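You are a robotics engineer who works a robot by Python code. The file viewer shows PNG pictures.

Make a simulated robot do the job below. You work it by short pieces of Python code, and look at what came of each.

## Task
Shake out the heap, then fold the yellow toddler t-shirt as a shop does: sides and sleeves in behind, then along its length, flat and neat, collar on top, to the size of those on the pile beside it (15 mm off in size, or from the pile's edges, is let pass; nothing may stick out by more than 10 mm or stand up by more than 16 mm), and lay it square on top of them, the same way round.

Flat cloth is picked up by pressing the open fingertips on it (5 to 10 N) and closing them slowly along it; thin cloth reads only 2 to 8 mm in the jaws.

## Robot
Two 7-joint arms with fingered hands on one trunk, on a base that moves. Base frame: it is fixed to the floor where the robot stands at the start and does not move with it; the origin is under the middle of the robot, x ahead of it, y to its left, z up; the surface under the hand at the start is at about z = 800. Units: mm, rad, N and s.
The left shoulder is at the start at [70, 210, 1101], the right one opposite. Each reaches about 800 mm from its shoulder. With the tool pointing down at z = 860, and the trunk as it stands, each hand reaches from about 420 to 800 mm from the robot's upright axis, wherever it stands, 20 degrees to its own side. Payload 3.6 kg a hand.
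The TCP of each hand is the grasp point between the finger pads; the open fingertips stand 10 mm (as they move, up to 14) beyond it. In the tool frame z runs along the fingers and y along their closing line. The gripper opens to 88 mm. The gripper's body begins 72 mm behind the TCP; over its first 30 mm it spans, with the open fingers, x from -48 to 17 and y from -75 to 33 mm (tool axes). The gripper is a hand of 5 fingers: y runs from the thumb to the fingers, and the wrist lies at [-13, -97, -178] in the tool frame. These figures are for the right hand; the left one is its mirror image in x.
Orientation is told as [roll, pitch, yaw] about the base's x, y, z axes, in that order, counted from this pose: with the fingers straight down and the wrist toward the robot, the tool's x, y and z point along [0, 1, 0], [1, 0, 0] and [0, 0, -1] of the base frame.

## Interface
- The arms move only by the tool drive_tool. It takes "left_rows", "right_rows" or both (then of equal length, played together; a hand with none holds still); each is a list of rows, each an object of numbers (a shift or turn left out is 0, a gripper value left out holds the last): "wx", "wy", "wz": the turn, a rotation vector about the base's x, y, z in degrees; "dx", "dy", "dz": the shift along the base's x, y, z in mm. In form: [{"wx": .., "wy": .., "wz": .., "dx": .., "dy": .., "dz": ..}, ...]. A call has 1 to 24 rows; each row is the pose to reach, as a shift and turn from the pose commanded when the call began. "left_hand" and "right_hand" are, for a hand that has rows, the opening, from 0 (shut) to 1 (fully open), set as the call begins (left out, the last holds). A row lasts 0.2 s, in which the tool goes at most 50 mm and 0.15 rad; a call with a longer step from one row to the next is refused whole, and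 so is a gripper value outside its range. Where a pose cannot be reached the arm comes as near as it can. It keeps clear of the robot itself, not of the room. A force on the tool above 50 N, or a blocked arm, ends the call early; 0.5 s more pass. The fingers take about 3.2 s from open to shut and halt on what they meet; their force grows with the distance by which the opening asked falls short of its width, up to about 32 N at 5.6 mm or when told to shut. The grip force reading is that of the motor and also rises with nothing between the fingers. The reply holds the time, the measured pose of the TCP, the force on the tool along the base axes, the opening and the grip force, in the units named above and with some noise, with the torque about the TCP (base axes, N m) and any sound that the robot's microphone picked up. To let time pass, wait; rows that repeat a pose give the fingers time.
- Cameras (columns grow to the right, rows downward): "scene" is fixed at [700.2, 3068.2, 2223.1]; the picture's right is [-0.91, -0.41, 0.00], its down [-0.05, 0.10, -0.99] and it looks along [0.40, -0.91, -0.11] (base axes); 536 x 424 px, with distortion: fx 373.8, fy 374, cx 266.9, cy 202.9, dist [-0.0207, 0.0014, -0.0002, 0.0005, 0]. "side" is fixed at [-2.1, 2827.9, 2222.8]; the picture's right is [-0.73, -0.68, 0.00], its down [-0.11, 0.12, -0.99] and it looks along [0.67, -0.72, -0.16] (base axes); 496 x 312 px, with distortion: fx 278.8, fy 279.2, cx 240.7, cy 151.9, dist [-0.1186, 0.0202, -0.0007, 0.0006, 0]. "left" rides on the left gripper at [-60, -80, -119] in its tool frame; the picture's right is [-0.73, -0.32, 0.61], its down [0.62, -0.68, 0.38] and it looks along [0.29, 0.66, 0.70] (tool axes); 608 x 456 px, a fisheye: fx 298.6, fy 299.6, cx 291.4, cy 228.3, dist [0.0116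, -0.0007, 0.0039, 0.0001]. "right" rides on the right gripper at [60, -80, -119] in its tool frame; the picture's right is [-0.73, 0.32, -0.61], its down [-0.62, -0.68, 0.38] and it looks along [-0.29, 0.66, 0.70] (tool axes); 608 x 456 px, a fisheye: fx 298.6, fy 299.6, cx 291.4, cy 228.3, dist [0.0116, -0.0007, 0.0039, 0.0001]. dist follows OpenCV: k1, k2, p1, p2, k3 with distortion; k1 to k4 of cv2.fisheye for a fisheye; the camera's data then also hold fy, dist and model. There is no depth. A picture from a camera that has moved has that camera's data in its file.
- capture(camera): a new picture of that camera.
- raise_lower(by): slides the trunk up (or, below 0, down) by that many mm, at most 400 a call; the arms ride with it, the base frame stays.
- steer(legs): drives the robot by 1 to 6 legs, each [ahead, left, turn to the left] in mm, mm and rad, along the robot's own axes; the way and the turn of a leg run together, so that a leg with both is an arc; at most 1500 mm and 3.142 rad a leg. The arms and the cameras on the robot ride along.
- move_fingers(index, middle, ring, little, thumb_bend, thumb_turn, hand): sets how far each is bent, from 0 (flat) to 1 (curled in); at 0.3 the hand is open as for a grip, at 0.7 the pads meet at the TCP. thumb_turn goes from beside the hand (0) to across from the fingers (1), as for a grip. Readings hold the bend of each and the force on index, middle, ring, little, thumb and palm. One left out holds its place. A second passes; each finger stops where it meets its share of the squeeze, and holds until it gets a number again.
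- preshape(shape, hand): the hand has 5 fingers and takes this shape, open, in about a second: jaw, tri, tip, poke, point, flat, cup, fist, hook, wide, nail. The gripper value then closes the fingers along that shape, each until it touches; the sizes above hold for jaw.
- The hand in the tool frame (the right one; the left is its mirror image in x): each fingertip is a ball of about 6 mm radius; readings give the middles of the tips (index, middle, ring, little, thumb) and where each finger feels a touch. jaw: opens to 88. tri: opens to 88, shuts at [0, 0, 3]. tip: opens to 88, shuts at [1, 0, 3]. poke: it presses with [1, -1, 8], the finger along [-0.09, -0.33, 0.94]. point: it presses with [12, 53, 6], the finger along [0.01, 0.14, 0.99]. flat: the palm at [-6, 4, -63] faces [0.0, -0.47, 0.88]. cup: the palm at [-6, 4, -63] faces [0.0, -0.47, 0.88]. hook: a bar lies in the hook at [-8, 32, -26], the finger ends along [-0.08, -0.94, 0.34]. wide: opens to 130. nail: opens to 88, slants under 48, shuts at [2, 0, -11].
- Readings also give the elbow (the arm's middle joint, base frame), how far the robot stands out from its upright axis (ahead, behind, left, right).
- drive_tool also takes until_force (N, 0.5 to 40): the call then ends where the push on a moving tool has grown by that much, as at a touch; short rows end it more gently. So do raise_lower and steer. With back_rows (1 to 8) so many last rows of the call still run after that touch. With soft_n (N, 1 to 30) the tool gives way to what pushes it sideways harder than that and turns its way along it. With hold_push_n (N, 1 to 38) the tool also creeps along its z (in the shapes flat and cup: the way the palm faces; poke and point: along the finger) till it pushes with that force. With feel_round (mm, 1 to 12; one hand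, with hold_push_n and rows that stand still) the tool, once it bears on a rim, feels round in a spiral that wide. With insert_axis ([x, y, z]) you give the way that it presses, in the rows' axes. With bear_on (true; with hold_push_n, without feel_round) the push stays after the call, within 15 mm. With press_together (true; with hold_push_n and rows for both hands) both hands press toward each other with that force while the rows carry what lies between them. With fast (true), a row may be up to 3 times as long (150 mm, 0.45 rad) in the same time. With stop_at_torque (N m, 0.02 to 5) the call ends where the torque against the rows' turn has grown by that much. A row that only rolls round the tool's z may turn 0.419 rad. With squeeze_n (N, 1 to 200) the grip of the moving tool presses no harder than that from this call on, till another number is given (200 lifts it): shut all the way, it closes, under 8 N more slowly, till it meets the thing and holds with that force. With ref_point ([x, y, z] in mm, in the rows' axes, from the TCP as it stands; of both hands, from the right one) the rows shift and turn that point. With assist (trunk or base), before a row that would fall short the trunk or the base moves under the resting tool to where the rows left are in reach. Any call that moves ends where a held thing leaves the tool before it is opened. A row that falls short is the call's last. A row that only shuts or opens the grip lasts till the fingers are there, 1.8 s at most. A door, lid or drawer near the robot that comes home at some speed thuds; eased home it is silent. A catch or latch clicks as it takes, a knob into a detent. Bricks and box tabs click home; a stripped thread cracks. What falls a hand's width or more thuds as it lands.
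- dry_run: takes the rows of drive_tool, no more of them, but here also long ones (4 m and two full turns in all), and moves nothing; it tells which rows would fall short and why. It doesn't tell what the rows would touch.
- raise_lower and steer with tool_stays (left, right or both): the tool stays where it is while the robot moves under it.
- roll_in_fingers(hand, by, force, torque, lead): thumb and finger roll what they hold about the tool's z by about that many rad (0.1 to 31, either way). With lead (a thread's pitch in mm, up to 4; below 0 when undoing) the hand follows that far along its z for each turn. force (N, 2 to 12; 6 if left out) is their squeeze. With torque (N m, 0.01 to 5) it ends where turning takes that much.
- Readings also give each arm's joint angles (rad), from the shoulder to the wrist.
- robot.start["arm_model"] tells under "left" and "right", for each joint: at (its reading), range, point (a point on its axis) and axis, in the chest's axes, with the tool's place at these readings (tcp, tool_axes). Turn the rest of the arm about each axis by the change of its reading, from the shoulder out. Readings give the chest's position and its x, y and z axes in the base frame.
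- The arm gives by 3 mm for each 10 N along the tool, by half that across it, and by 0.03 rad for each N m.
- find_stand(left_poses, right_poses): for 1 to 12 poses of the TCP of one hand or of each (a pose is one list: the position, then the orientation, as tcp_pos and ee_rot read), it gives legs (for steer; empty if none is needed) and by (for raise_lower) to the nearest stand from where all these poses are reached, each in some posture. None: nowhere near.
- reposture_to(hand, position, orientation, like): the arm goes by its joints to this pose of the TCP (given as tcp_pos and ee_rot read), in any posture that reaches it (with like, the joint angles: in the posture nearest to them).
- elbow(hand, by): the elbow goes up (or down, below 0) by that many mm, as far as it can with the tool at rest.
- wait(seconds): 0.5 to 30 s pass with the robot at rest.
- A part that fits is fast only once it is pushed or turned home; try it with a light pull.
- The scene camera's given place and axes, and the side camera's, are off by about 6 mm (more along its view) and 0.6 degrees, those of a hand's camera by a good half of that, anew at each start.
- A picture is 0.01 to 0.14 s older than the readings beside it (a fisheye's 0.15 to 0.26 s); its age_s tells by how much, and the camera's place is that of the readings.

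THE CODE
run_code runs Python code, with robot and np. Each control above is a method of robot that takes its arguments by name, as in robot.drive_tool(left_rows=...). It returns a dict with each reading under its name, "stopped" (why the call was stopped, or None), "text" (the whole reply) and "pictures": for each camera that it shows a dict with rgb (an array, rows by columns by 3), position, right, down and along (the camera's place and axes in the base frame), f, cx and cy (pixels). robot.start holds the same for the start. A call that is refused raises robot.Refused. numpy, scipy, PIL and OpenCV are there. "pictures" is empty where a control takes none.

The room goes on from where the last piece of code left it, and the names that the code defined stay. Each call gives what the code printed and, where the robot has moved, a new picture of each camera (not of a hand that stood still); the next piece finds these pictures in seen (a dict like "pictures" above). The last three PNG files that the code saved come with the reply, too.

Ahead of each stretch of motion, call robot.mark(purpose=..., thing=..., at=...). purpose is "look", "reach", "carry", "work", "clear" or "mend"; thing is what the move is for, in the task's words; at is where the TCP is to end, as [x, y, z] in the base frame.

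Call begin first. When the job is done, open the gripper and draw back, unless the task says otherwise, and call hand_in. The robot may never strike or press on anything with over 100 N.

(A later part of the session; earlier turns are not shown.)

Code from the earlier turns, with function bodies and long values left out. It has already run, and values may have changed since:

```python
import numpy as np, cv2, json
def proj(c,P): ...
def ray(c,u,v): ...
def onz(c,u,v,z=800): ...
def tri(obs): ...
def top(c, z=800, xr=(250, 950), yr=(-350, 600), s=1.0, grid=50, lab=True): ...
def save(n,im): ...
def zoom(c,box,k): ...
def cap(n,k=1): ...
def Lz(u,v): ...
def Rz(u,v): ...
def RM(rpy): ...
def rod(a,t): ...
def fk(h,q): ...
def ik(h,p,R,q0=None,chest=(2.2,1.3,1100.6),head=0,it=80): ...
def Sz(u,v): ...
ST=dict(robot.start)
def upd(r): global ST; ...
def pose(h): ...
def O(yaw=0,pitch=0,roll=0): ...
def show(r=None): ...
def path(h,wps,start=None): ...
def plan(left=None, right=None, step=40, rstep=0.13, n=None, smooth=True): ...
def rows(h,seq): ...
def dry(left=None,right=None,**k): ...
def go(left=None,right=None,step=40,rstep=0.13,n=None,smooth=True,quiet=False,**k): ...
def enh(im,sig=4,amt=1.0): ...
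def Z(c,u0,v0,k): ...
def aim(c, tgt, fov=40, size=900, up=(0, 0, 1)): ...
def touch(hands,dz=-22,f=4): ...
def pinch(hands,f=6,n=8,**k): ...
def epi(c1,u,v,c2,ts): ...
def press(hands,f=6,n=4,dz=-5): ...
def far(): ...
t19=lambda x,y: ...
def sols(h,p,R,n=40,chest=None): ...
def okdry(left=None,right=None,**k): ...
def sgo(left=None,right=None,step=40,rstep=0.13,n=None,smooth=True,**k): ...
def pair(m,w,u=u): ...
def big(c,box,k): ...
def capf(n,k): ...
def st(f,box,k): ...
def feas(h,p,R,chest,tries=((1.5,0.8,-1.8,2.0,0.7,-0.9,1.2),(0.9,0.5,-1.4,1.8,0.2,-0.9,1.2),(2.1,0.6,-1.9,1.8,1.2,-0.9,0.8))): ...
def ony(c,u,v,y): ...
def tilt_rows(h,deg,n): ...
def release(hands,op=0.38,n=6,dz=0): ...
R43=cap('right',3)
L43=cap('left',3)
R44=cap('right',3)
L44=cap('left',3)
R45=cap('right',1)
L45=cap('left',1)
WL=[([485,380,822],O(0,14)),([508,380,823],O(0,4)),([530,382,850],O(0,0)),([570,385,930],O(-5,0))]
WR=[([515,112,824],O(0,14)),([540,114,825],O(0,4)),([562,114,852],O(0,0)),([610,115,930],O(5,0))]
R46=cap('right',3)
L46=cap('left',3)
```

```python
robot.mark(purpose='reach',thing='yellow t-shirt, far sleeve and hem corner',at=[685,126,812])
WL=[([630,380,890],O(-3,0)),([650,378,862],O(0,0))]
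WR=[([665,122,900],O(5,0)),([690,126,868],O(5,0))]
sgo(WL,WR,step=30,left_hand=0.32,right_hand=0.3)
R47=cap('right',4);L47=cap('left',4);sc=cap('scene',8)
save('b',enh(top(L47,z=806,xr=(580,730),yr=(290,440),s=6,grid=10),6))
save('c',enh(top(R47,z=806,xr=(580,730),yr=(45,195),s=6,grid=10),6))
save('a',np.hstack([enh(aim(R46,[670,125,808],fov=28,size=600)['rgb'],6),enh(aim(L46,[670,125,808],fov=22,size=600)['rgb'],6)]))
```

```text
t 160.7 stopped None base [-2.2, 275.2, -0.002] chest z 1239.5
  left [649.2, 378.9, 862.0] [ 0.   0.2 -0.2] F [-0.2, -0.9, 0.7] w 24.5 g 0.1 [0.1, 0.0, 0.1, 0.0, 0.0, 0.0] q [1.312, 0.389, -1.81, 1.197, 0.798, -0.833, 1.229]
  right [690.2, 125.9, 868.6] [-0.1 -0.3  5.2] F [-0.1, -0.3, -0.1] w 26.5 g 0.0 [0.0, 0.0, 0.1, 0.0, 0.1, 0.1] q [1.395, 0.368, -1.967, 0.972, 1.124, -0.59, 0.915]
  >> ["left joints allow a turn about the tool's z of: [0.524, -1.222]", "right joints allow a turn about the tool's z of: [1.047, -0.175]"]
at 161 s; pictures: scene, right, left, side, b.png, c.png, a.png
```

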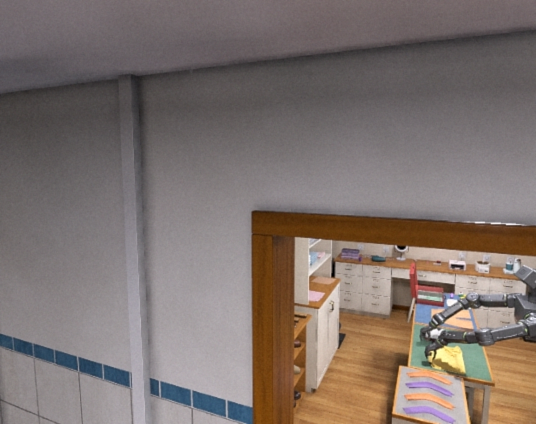

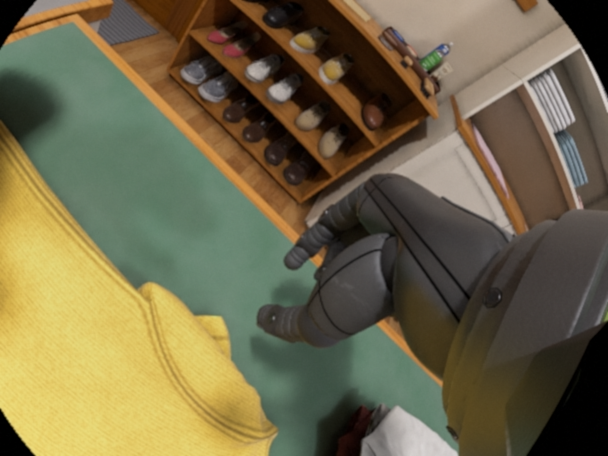

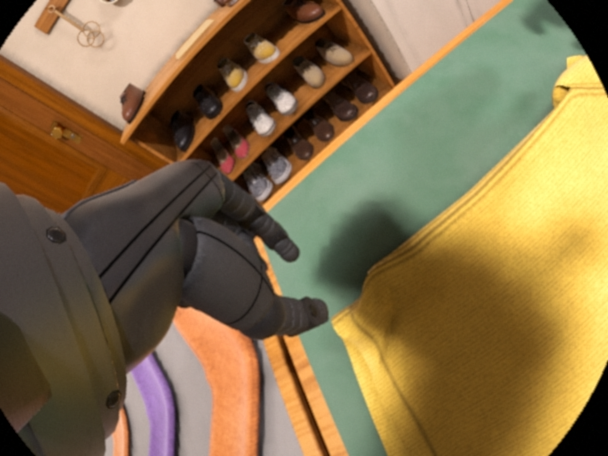

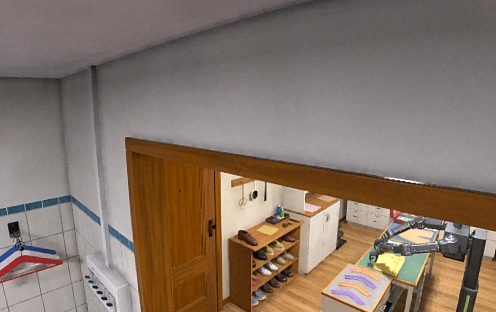

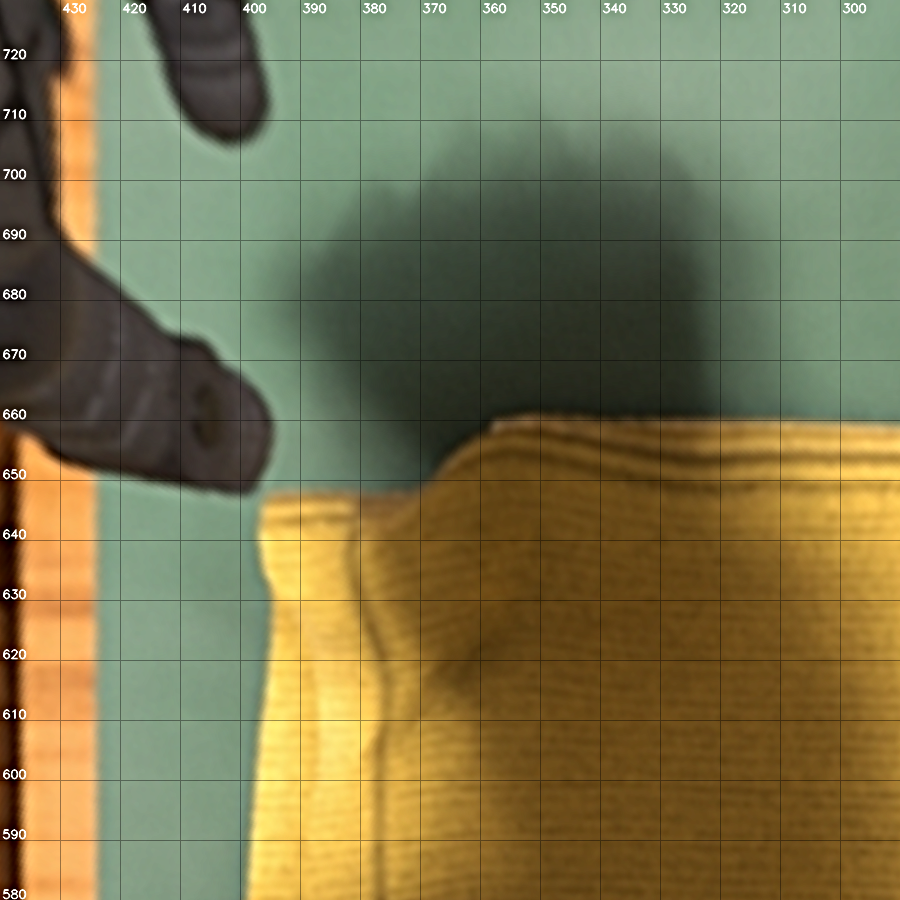

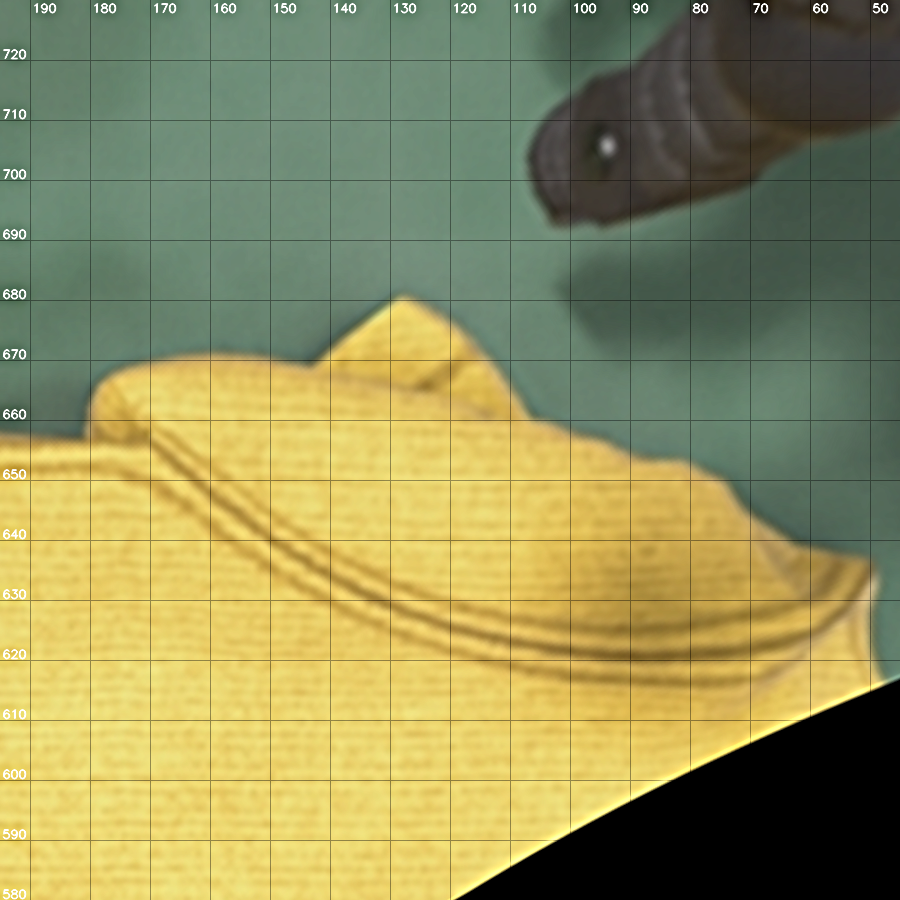

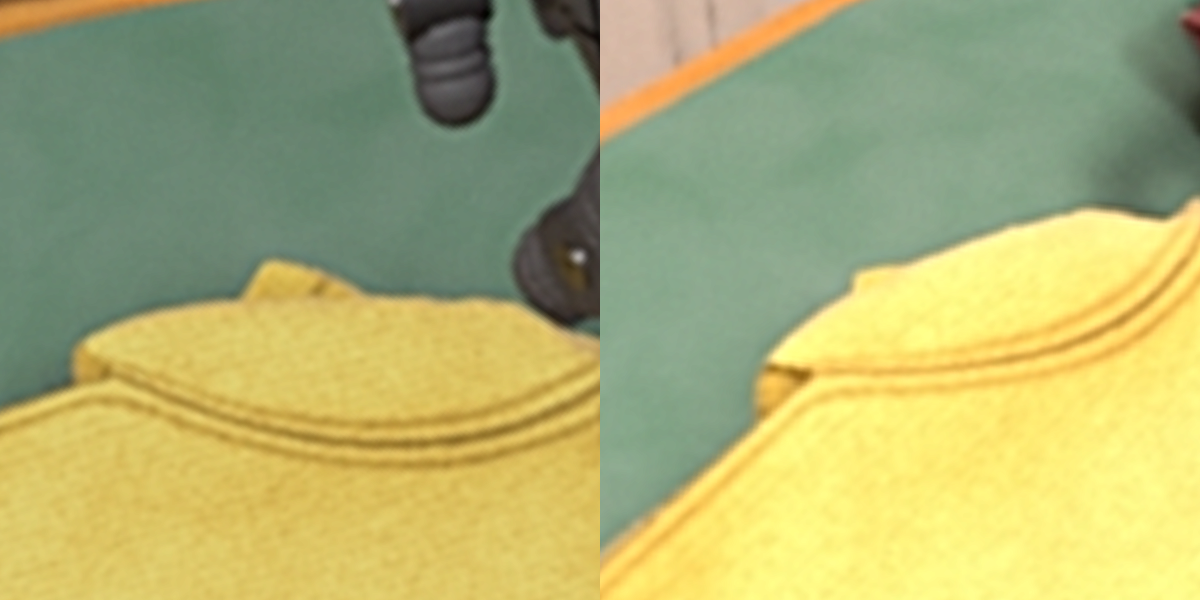

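```python
for yw in (60,70,80):
    print(yw,okdry(right=[([680,127,850],O(yw,-2)),([671,127,812],O(yw,-2)),([705,118,835],O(yw-15,0)),([690,112,885],O(yw-20,0)),([600,110,925],O(yw-10,0)),([495,108,825],O(yw,0))]))
```

```text
DRY: right hand would fall short: row 8, 9, 10, 11, 12 (row 8: the arm is stretched; short by 2.0 mm and 0.052 rad; another posture of the arm reaches the last pose; with assist the robot looks for a place from which the rows are in reach)
60 False
DRY: right hand would fall short: row 9, 10, 11, 12, 13, 14 (row 9: the arm is stretched; short by 4.0 mm and 0.157 rad; another posture of the arm reaches the last pose; with assist the robot looks for a place from which the rows are in reach)
70 False
DRY: right hand would fall short: row 8, 9, 10, 11, 12, 13, 14, 15, 16 (row 8: the arm is stretched; short by 1.0 mm and 0.087 rad; another posture of the arm reaches the last pose; with assist the robot looks for a place from which the rows are in reach)
80 False
at 161 s; pictures: scene, side
```

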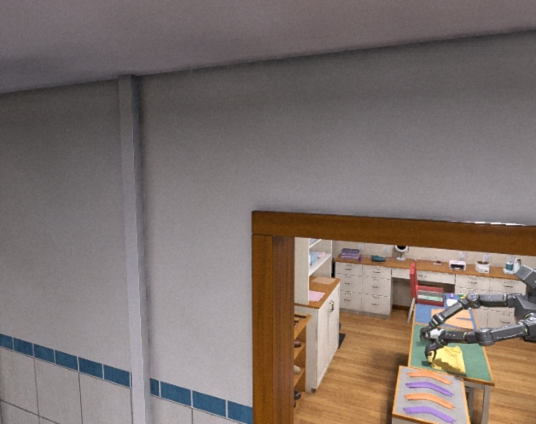

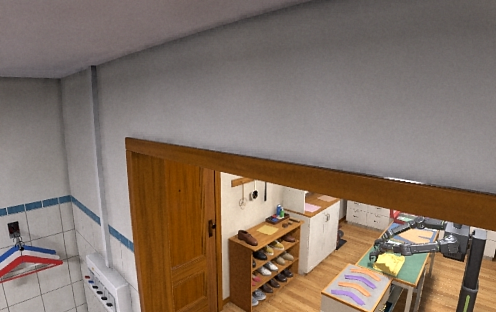

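```python
upd(robot.raise_lower(by=-110,tool_stays='both')); show()
robot.mark(purpose='work',thing='yellow t-shirt, draw the far sleeve out',at=[728,116,815])
WL=[([640,378,845],O(0,0)),([638,378,832],O(0,0))]
WR=[([690,127,840],O(3,-10)),([689,126,822],O(3,-12))]
sgo(WL,WR,step=18,quiet=True)
upd(robot.drive_tool(right_rows=[dict(dz=-2),dict(dz=-4),dict(dz=-6),dict(dz=-7)],hold_push_n=3)); show()
R48=cap('right',1)
print(robot.dry_run(right_rows=[dict(dx=42,dy=-10)])['text'][:100])
save('a',enh(aim(R48,[675,126,805],fov=40,size=700)['rgb']))
```

```text
t 162.9 stopped None base [-2.2, 275.2, -0.002] chest z 1130.3
  left [650.3, 378.7, 862.0] [ 0.   0.2 -0.2] F [-0.3, -0.2, 0.5] w 24.5 g 0.1 [0.1, 0.1, 0.0, 0.0, 0.0, 0.0] q [1.52, 0.473, -1.777, 1.389, 0.962, -1.0, 1.166]
  right [690.7, 125.9, 867.8] [-0.1 -0.4  5.2] F [-0.1, -0.3, -0.1] w 26.5 g 0.0 [0.0, 0.0, 0.1, 0.0, 0.1, 0.0] q [1.611, 0.469, -1.939, 1.189, 1.223, -0.764, 0.881]
t 164.9 stopped None base [-2.2, 275.2, -0.002] chest z 1130.7
  left [636.7, 377.7, 832.7] [0.  0.1 0.3] F [-0.3, -0.4, 0.5] w 24.5 g 0.0 [0.1, 0.0, 0.0, 0.1, 0.0, 0.1] q [1.463, 0.478, -1.789, 1.417, 0.881, -0.988, 1.237]
  right [688.0, 126.4, 815.8] [  0.4 -11.6   2.7] F [-1.5, 0.9, 6.8] w 27.0 g 0.1 [0.0, 0.1, 0.0, 0.0, 0.0, 0.0] q [1.468, 0.511, -1.941, 1.288, 0.663, -0.674, 1.361]
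  >> ["right joints allow a turn about the tool's z of: [1.396, -0.349]"]
every row is in reach
right fingertips at the last pose, as now bent (base frame): [[750.0, 117.0, 8
at 165 s; pictures: scene, right, left, side, a.png
```

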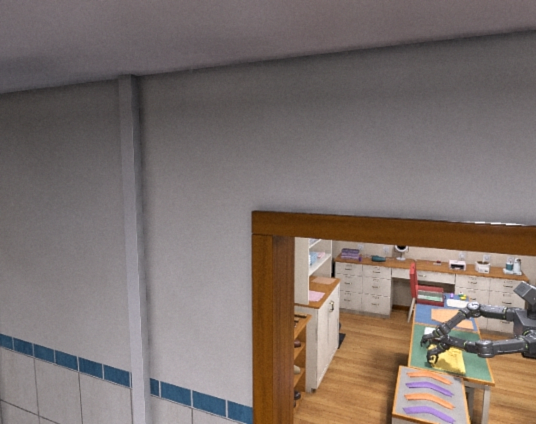

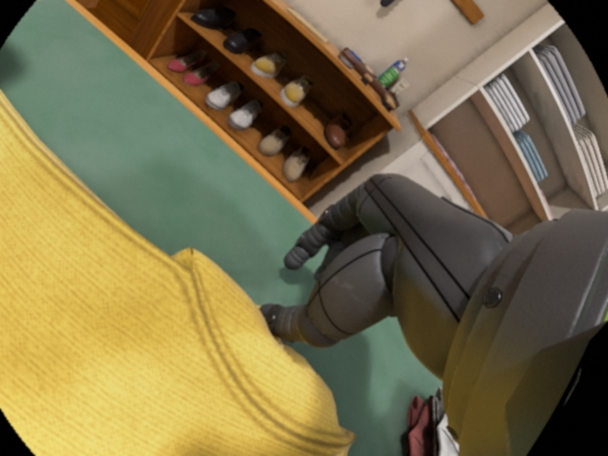

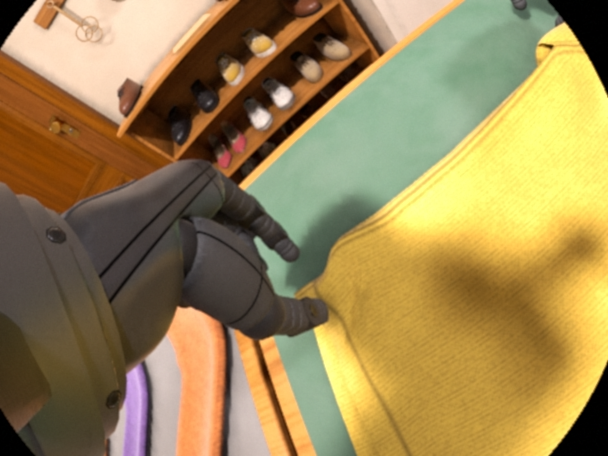

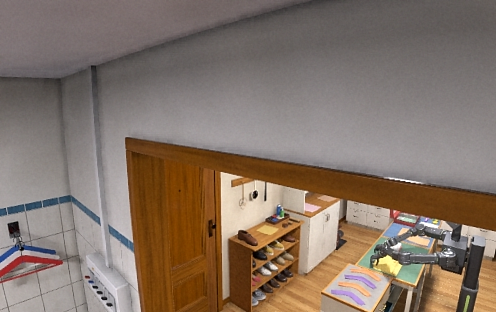

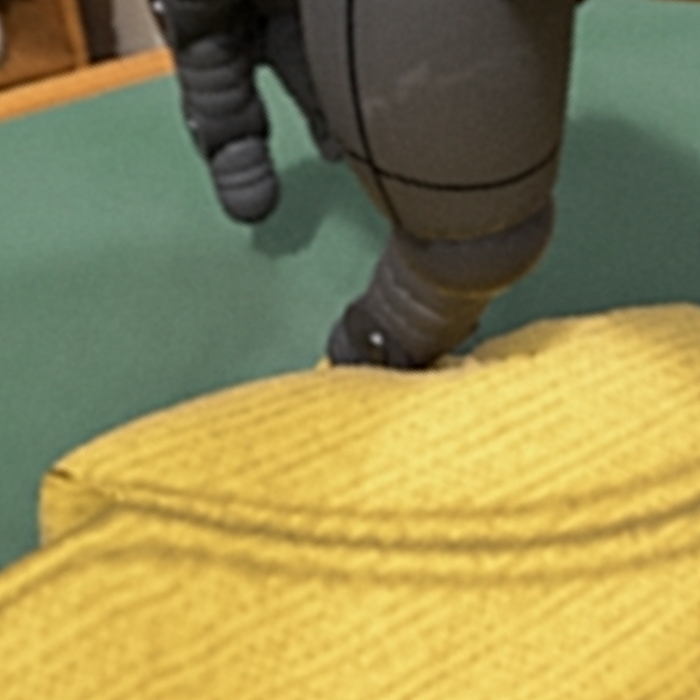

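```python
upd(robot.drive_tool(right_rows=[dict(dx=42*(i+1)/6,dy=-10*(i+1)/6,dz=0.5) for i in range(6)],hold_push_n=3)); show()
R49=cap('right',1)
sgo(right=[([726,116,830],O(3,-8)),([712,120,838],O(3,-1))],step=12)
R50=cap('right',3)
save('a',enh(aim(R49,[700,120,805],fov=45,size=700)['rgb']))
save('c',enh(top(R50,z=805,xr=(600,750),yr=(45,195),s=6,grid=10),6))
```

```text
t 166.6 stopped None base [-2.1, 275.2, -0.002] chest z 1130.5
  left [637.9, 377.5, 831.8] [0.  0.2 0.3] F [0.0, -0.2, 0.4] w 24.5 g 0.1 [0.0, 0.1, 0.1, 0.0, 0.1, 0.0] q [1.464, 0.478, -1.789, 1.419, 0.88, -0.988, 1.239]
  right [729.8, 116.7, 818.3] [  0.4 -11.5   2.8] F [-0.1, 0.9, -0.6] w 27.8 g 0.2 [0.1, 0.1, 0.0, 0.0, 0.0, 0.0] q [1.459, 0.412, -1.943, 1.026, 0.862, -0.555, 1.154]
  >> ["right joints allow a turn about the tool's z of: [1.047, -0.175]"]
t 167.9 stopped None base [-2.2, 275.2, -0.002] chest z 1130.5
  left [637.8, 377.4, 831.8] [0.  0.2 0.2] F [0.2, -0.4, 0.5] w 24.5 g 0.0 [0.0, 0.1, 0.0, 0.1, 0.0, 0.0] q [1.464, 0.478, -1.789, 1.419, 0.88, -0.988, 1.239]
  right [711.7, 119.6, 837.8] [-0.3 -1.2  3.3] F [0.2, 0.2, 0.2] w 28.2 g 0.0 [0.1, 0.1, 0.1, 0.1, 0.0, 0.0] q [1.527, 0.398, -1.925, 1.012, 1.222, -0.707, 0.84]
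  >> ["right joints allow a turn about the tool's z of: [1.047, -0.698]"]
at 168 s; pictures: scene, right, side, a.png, c.png
```

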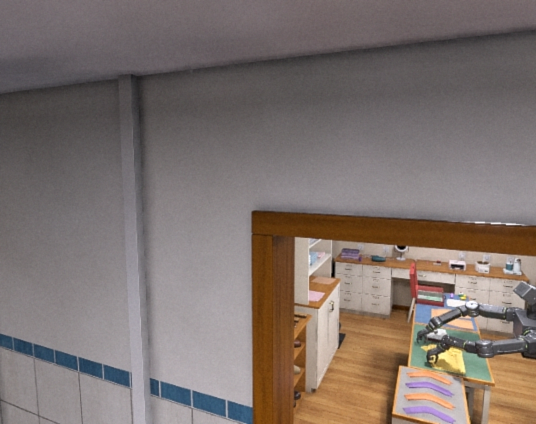

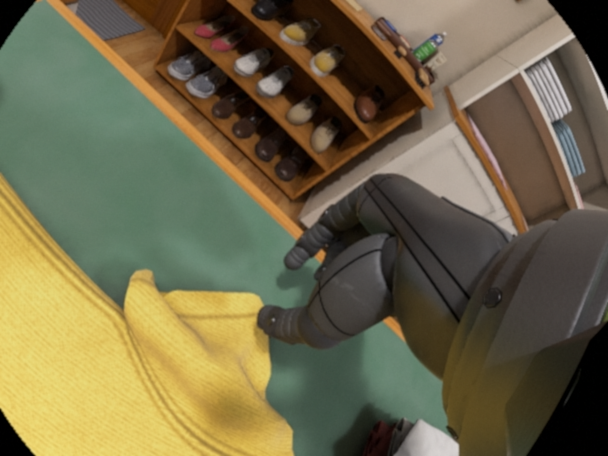

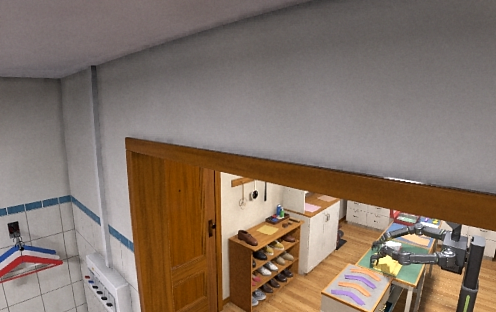

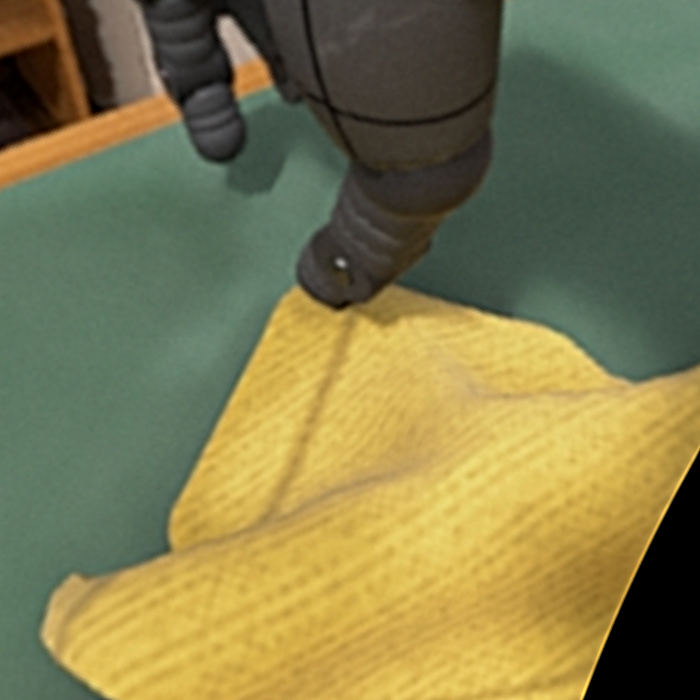

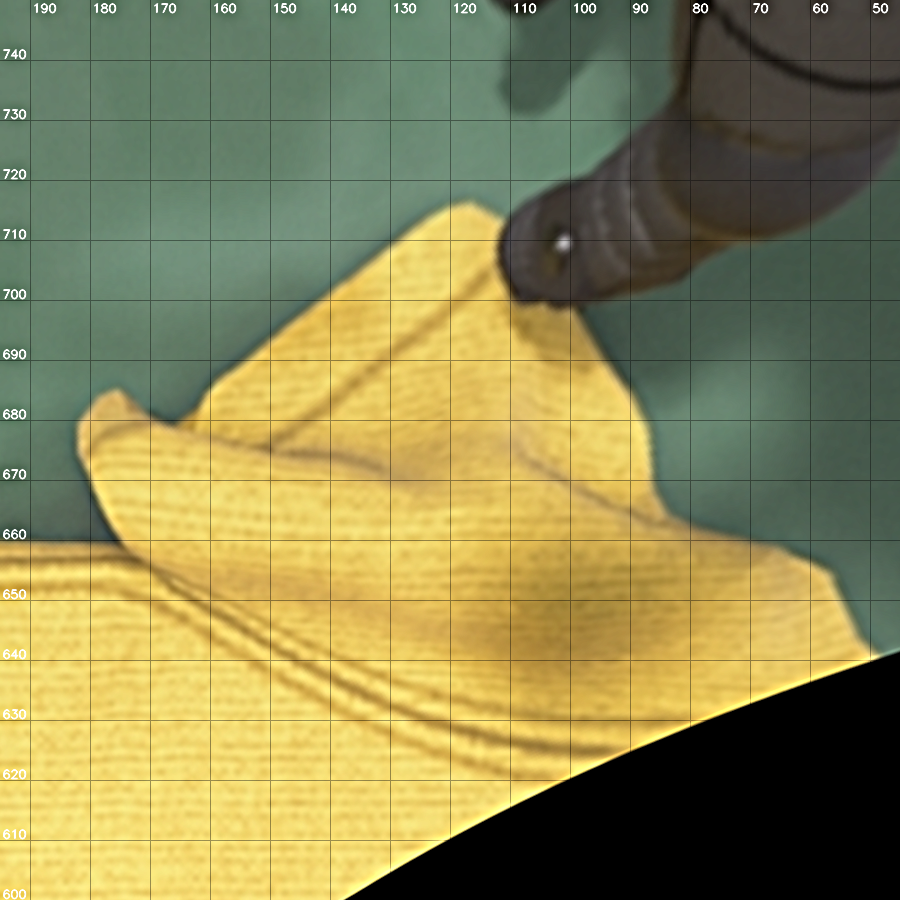

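```python
robot.mark(purpose='reach',thing='yellow t-shirt, far cuff and hem corner',at=[697,127,812])
sgo([([638,378,826],O(0,0)),([638,378,819],O(0,0))],[([699,126,828],O(16,0)),([697,127,819],O(20,0))],step=12,quiet=True)
press(['left','right'],f=5,n=4,dz=-5)
R51=cap('right',1);L51=cap('left',1)
robot.mark(purpose='work',thing='yellow t-shirt, fold the far side and sleeve in',at=[516,120,828])
pinch(['left','right'],f=5,n=6,squeeze_n=12); print(ST['left_fingertips'],ST['right_fingertips'])
R52=cap('right',2);L52=cap('left',2)
pl=pose('left')[0];pr=pose('right')[0]
save('a',np.vstack([np.hstack([enh(aim(L51,pl,fov=35,size=600)['rgb']),enh(aim(R51,pr,fov=35,size=600)['rgb'])]),np.hstack([enh(aim(L52,pl,fov=35,size=600)['rgb']),enh(aim(R52,pr,fov=35,size=600)['rgb'])])]))
```

```text
t 171.4 stopped None base [-2.2, 275.2, -0.002] chest z 1130.6
  left [637.5, 377.9, 812.0] [-0.2 -0.5  0.3] F [0.2, -0.4, 0.9] w 24.5 g 0.0 [0.0, 0.0, 0.1, 0.0, 0.0, 0.0] q [1.419, 0.469, -1.792, 1.393, 0.829, -0.953, 1.262]
  right [696.5, 127.4, 812.0] [ 0.   0.  19.7] F [-1.7, -0.6, 7.7] w 26.0 g 0.1 [0.0, 0.0, 0.1, 0.0, 0.0, 0.0] q [1.457, 0.424, -1.881, 0.979, 1.461, -0.592, 0.354]
  >> ["left joints allow a turn about the tool's z of: [1.571, -1.396]", "right joints allow a turn about the tool's z of: [1.396, 0.0]"]
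t 174.6 stopped None base [-2.2, 275.2, -0.002] chest z 1130.6
  left [637.6, 377.7, 811.3] [-0.3 -0.5  0.2] F [-0.9, -1.8, 5.0] w 0.0 g 12.1 [0.0, 0.1, 0.1, 0.0, 0.0, 0.0] q [1.415, 0.468, -1.791, 1.388, 0.831, -0.949, 1.258]
  right [695.6, 127.8, 811.0] [ 0.  -0.1 19.7] F [-2.2, 0.5, 5.6] w 1.0 g 11.8 [0.0, 0.0, 0.0, 0.1, 0.0, 0.0] q [1.454, 0.424, -1.88, 0.983, 1.452, -0.588, 0.36]
  >> ["left joints allow a turn about the tool's z of: [1.571, -1.396]", "right joints allow a turn about the tool's z of: [1.396, 0.0]"]
[[-1.4, 4.5, 3.9], [6.7, -1.9, -48.9], [20.5, -3.4, -54.7], [31.1, -4.9, -59.1], [0.0, -6.6, 4.3]] [[2.8, -4.9, 0.3], [-6.8, -2.2, -48.9], [-20.7, -5.4, -53.9], [-31.0, -6.4, -59.7], [-1.4, -10.0, 1.7]]
at 175 s; pictures: scene, right, left, side, a.png
```

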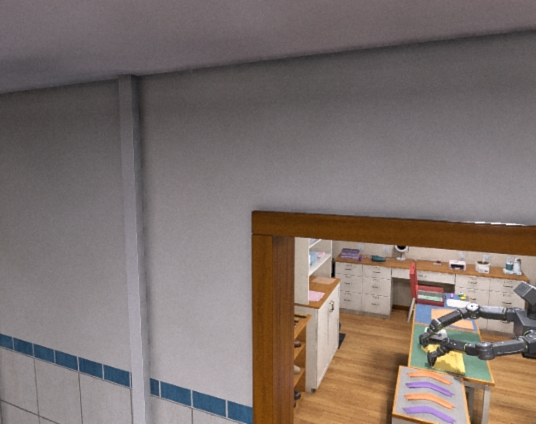

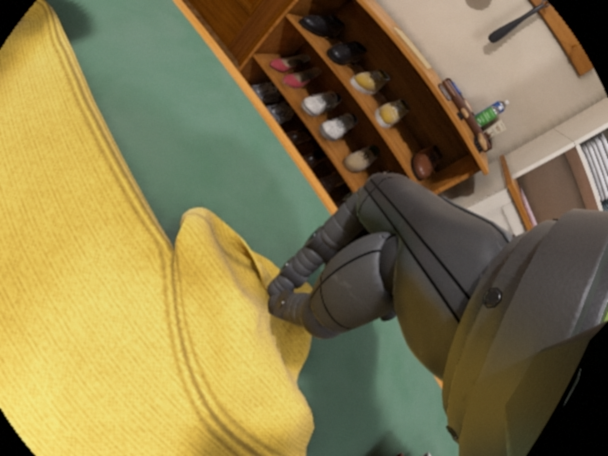

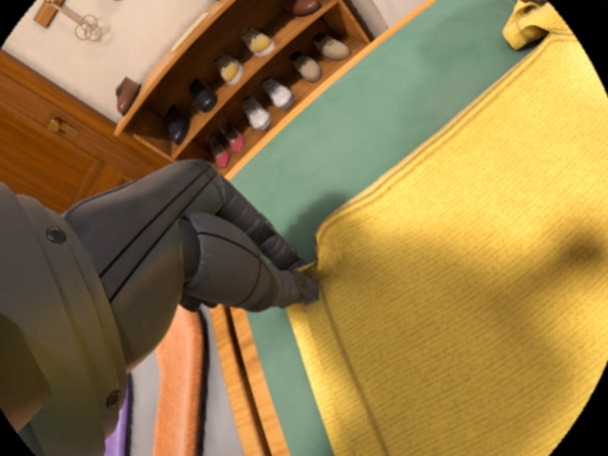

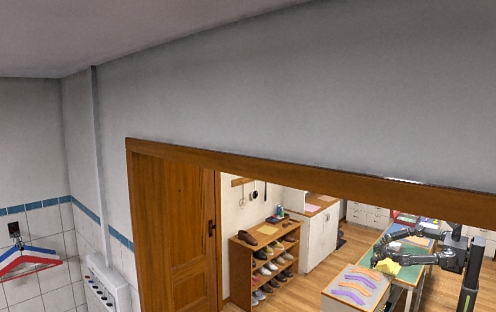

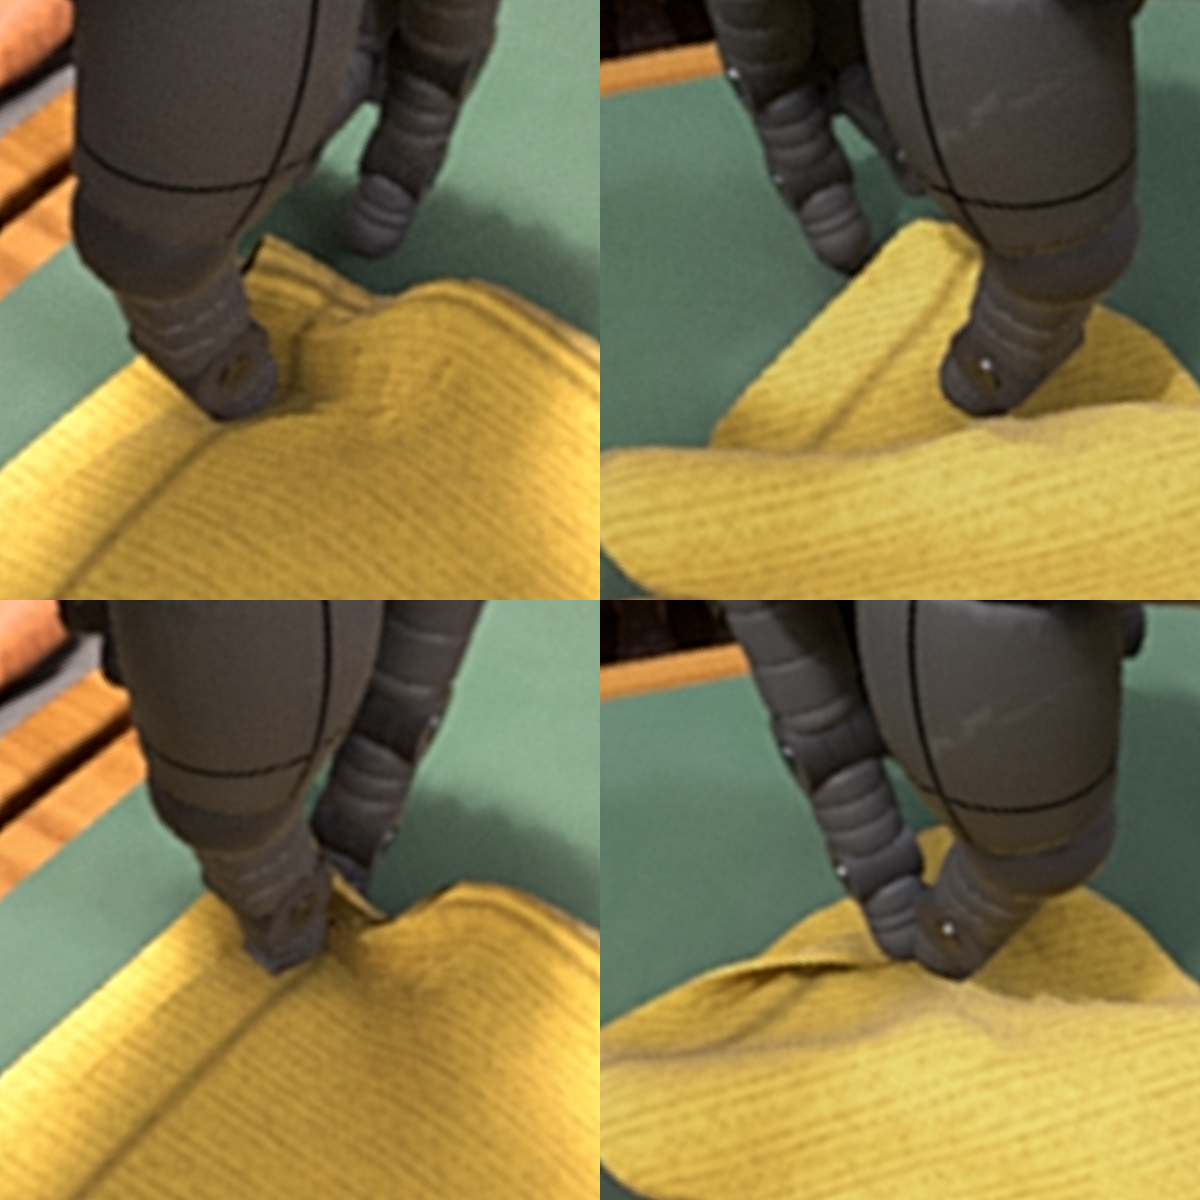

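```python
WL=[([637,378,817],O(0,-1)),([632,378,826],O(0,-3))]
WR=[([698,124,828],O(18,-1)),([688,121,852],O(14,-3))]
sgo(WL,WR,step=12); print(ST['right_fingertips'])
R53=cap('right',2);L53=cap('left',2)
save('a',np.hstack([enh(aim(L53,[670,140,830],fov=35,size=700)['rgb']),enh(aim(R53,pose('right')[0],fov=55,size=700)['rgb'])]))
```

```text
t 175.7 stopped stopped in row 4 (right hand): the held thing left the tool; the commanded pose is now the measured one base [-2.1, 275.2, -0.002] chest z 1130.5
  left [633.4, 378.1, 821.5] [ 0.2 -2.4 -0.3] F [0.4, -0.5, -0.5] w 0.0 g 11.8 [0.1, 0.1, 0.1, 0.1, 0.0, 0.0] q [1.429, 0.499, -1.789, 1.461, 0.777, -0.979, 1.299]
  right [692.1, 120.3, 845.6] [-0.2 -2.8 14.9] F [-0.1, 0.2, -0.6] w 0.0 g 9.7 [0.0, 0.0, 0.0, 0.0, 0.0, 0.1] q [1.543, 0.508, -1.913, 1.164, 1.262, -0.62, 0.653]
  >> ["left joints allow a turn about the tool's z of: [0.698, -1.396]", "right joints allow a turn about the tool's z of: [1.396, -0.175]", 'stopped in row 4 (right hand): the held thing left the tool; the commanded pose is now the measured one']
Traceback (most recent call last):
  File "code76", line 4, in <module>
    sgo(WL,WR,step=12); print(ST['right_fingertips'])
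    ~~~^^^^^^^^^^^^^^^
  File "code37", line 12, in sgo
    if r['stopped'] and 'until_force' not in k: raise RuntimeError(r['stopped'])
                                                ^^^^^^^^^^^^^^^^^^^^^^^^^^^^^^^^
RuntimeError: stopped in row 4 (right hand): the held thing left the tool; the commanded pose is now the measured one
at 176 s; pictures: scene, right, left, side
```

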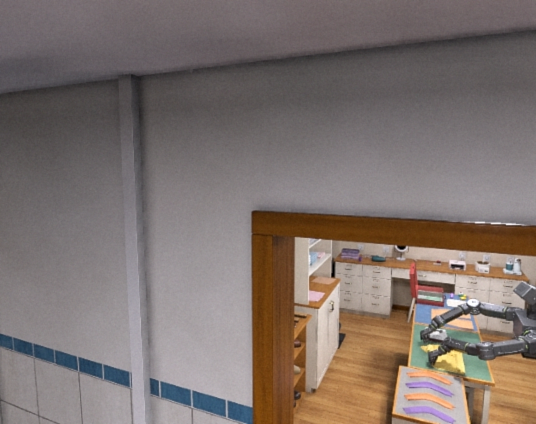

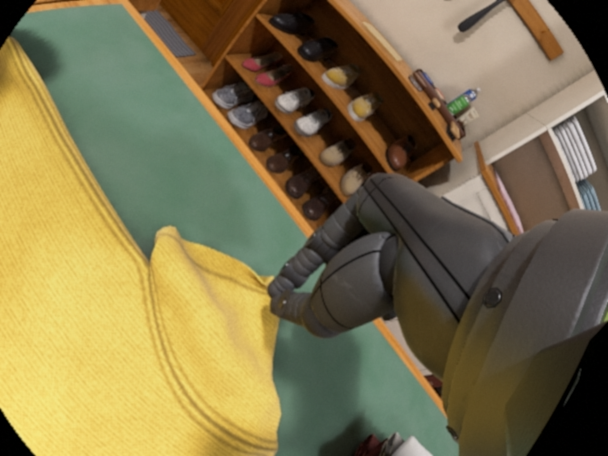

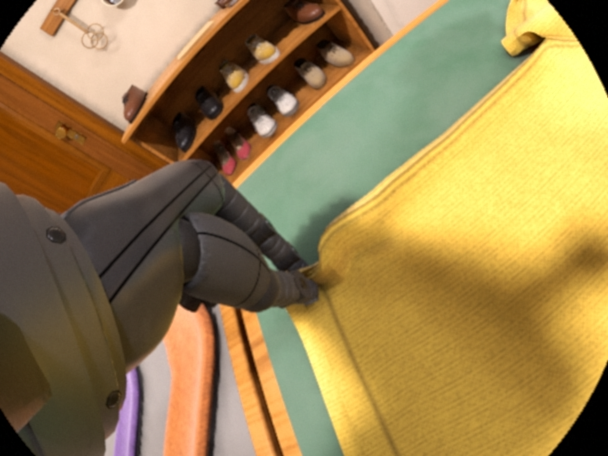

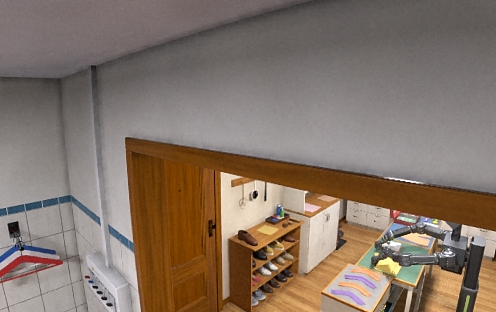

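```python
print(ST['right_fingertips'])
R53=cap('right',3);L53=cap('left',3);sc=cap('scene',6)
save('a',np.hstack([enh(aim(L53,[670,140,830],fov=35,size=700)['rgb']),enh(aim(R53,pose('right')[0],fov=45,size=700)['rgb'])]))
save('b',big(sc,(415,330,470,375),14))
```

```text
[[3.9, -3.4, 1.4], [-6.8, -2.2, -48.9], [-21.0, -4.4, -55.3], [-30.9, -5.9, -59.5], [-3.1, -8.6, 1.6]]
at 176 s; pictures: a.png, b.png
```

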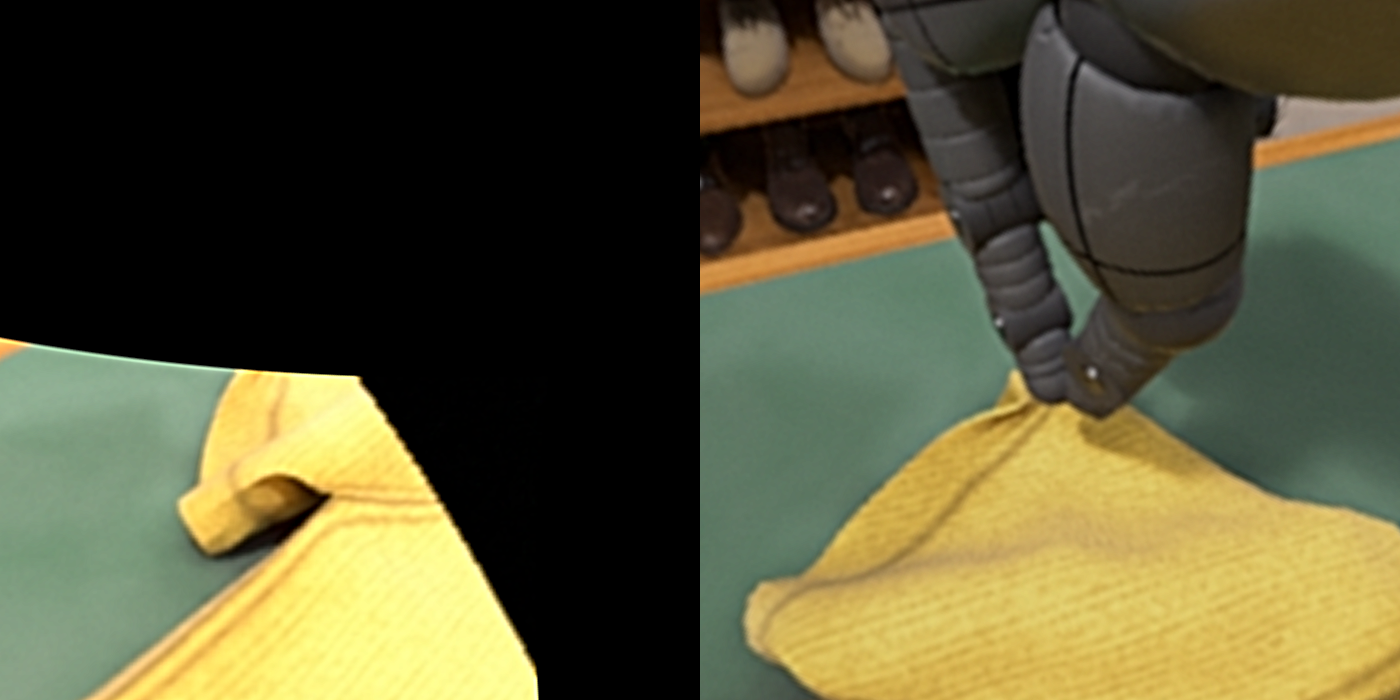

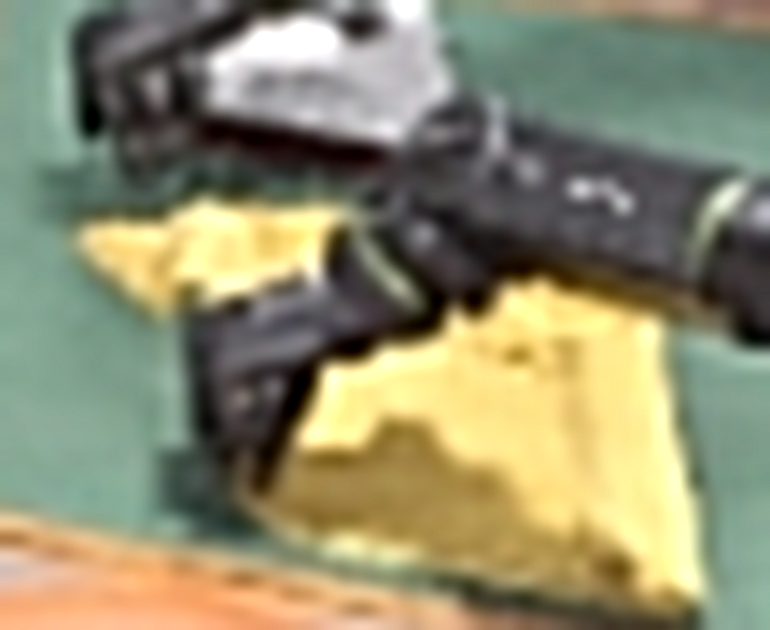

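```python
robot.mark(purpose='mend',thing='yellow t-shirt, pinch the far cuff again',at=[688,122,812])
sgo(right=[([691,120,843],O(12,-2)),([690,120,838],O(10,-2))],right_hand=0.38,n=6,quiet=True)
R54=cap('right',3);show()
save('c',enh(top(R54,z=805,xr=(600,750),yr=(45,195),s=6,grid=10),6))
```

```text
t 177.3 stopped None base [-2.2, 275.2, -0.002] chest z 1130.5
  left [633.7, 378.0, 821.2] [ 0.2 -2.4 -0.3] F [0.8, -0.2, -0.4] w 0.0 g 12.4 [0.1, 0.0, 0.1, 0.0, 0.1, 0.0] q [1.429, 0.497, -1.789, 1.461, 0.777, -0.977, 1.299]
  right [689.8, 120.1, 838.2] [-0.1 -1.8 10.1] F [-0.3, 0.2, -0.1] w 34.5 g 0.1 [0.0, 0.0, 0.0, 0.0, 0.0, 0.0] q [1.538, 0.494, -1.922, 1.171, 1.19, -0.663, 0.794]
  >> ["right joints allow a turn about the tool's z of: [1.396, -0.175]"]
at 177 s; pictures: scene, right, side, c.png
```

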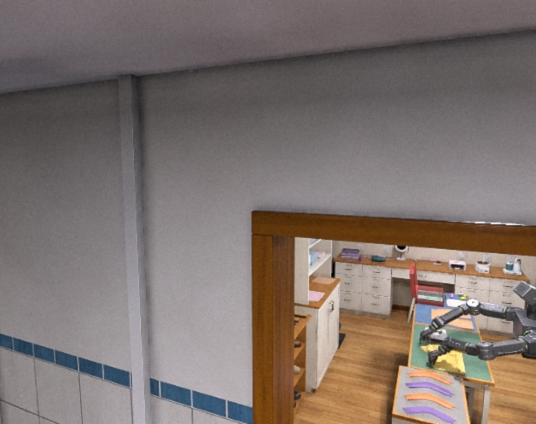

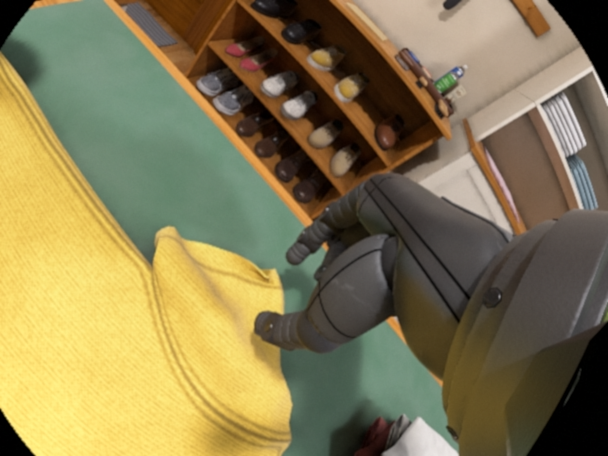

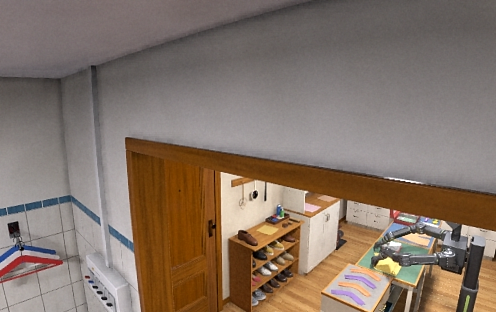

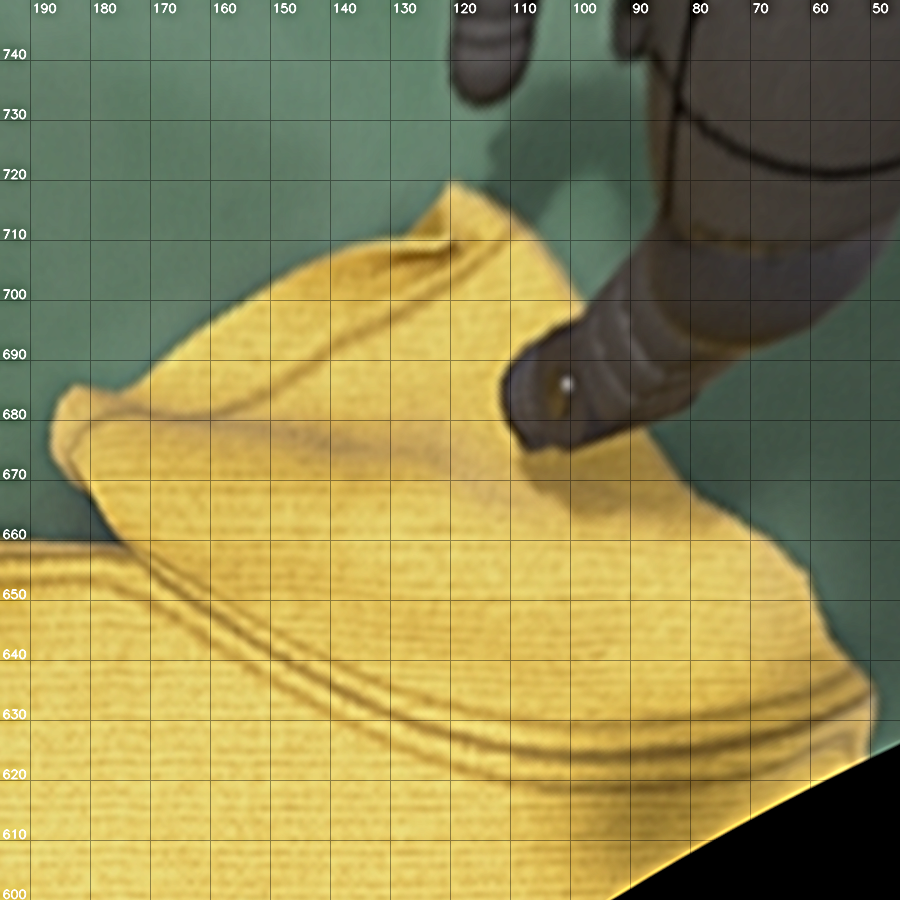

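```python
sgo(right=[([683,116,828],O(12,-2)),([681,115,818],O(12,-2))],step=12,quiet=True)
press(['right'],f=5,n=4,dz=-5)
pinch(['right'],f=5,n=7,squeeze_n=12); print(ST['right_fingertips'])
R55=cap('right',2)
robot.mark(purpose='work',thing='yellow t-shirt, fold the far side and sleeve in',at=[542,112,828])
WL=[([630,378,826],O(0,-3)),([622,378,833],O(0,-6))]
WR=[([678,115,830],O(12,-3)),([660,114,853],O(10,-6))]
sgo(WL,WR,step=12); print(ST['right_fingertips'])
R56=cap('right',2);sc=cap('scene',6)
save('a',np.hstack([enh(aim(R55,[681,115,812],fov=40,size=600)['rgb']),enh(aim(R56,pose('right')[0],fov=55,size=600)['rgb'])]))
save('b',big(sc,(415,330,470,375),14))
```

```text
t 179.4 stopped None base [-2.2, 275.2, -0.002] chest z 1130.6
  left [633.3, 378.1, 821.4] [ 0.2 -2.4 -0.3] F [0.0, -0.1, -0.1] w 0.0 g 11.9 [0.0, 0.0, 0.1, 0.0, 0.1, 0.0] q [1.429, 0.496, -1.789, 1.457, 0.778, -0.976, 1.297]
  right [681.1, 115.2, 813.0] [ 0.1 -2.  11.9] F [-0.8, -0.3, 7.5] w 33.0 g 0.1 [0.0, 0.1, 0.0, 0.0, 0.0, 0.1] q [1.487, 0.513, -1.922, 1.178, 1.152, -0.609, 0.787]
  >> ["right joints allow a turn about the tool's z of: [1.396, -0.175]"]
t 182.3 stopped None base [-2.2, 275.2, -0.002] chest z 1130.6
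  left [633.2, 378.2, 821.5] [ 0.2 -2.4 -0.3] F [0.0, -0.3, 0.1] w 0.0 g 11.7 [0.1, 0.1, 0.0, 0.0, 0.0, 0.0] q [1.429, 0.497, -1.789, 1.457, 0.778, -0.976, 1.297]
  right [680.9, 115.6, 812.5] [ 0.1 -2.2 11.8] F [-2.0, 0.7, 4.9] w 0.0 g 11.9 [0.0, 0.0, 0.0, 0.1, 0.0, 0.1] q [1.485, 0.513, -1.92, 1.18, 1.145, -0.609, 0.792]
  >> ["right joints allow a turn about the tool's z of: [1.396, -0.175]"]
[[1.5, 0.7, 3.1], [-7.4, -2.0, -49.2], [-20.3, -6.1, -54.0], [-31.5, -4.1, -59.4], [-1.3, -8.0, 2.0]]
t 183.7 stopped None base [-2.1, 275.2, -0.002] chest z 1130.5
  left [622.3, 377.8, 833.1] [-0.2 -6.   0.1] F [-0.3, -0.4, -0.2] w 0.0 g 11.8 [0.0, 0.0, 0.0, 0.0, 0.0, 0.0] q [1.431, 0.546, -1.782, 1.58, 0.668, -1.019, 1.396]
  right [660.7, 113.5, 850.8] [ 0.1 -6.1 10.1] F [0.2, 0.2, 0.0] w 0.0 g 11.4 [0.0, 0.0, 0.0, 0.0, 0.0, 0.0] q [1.543, 0.637, -1.888, 1.435, 0.927, -0.698, 1.023]
  >> ["left joints allow a turn about the tool's z of: [0.698, -1.571]", "right joints allow a turn about the tool's z of: [1.745, -0.349]"]
[[1.5, 0.7, 3.1], [-7.4, -2.0, -49.2], [-20.4, -3.9, -55.0], [-31.5, -4.1, -59.4], [-2.0, -6.4, 3.6]]
at 184 s; pictures: scene, right, left, side, a.png, b.png
```

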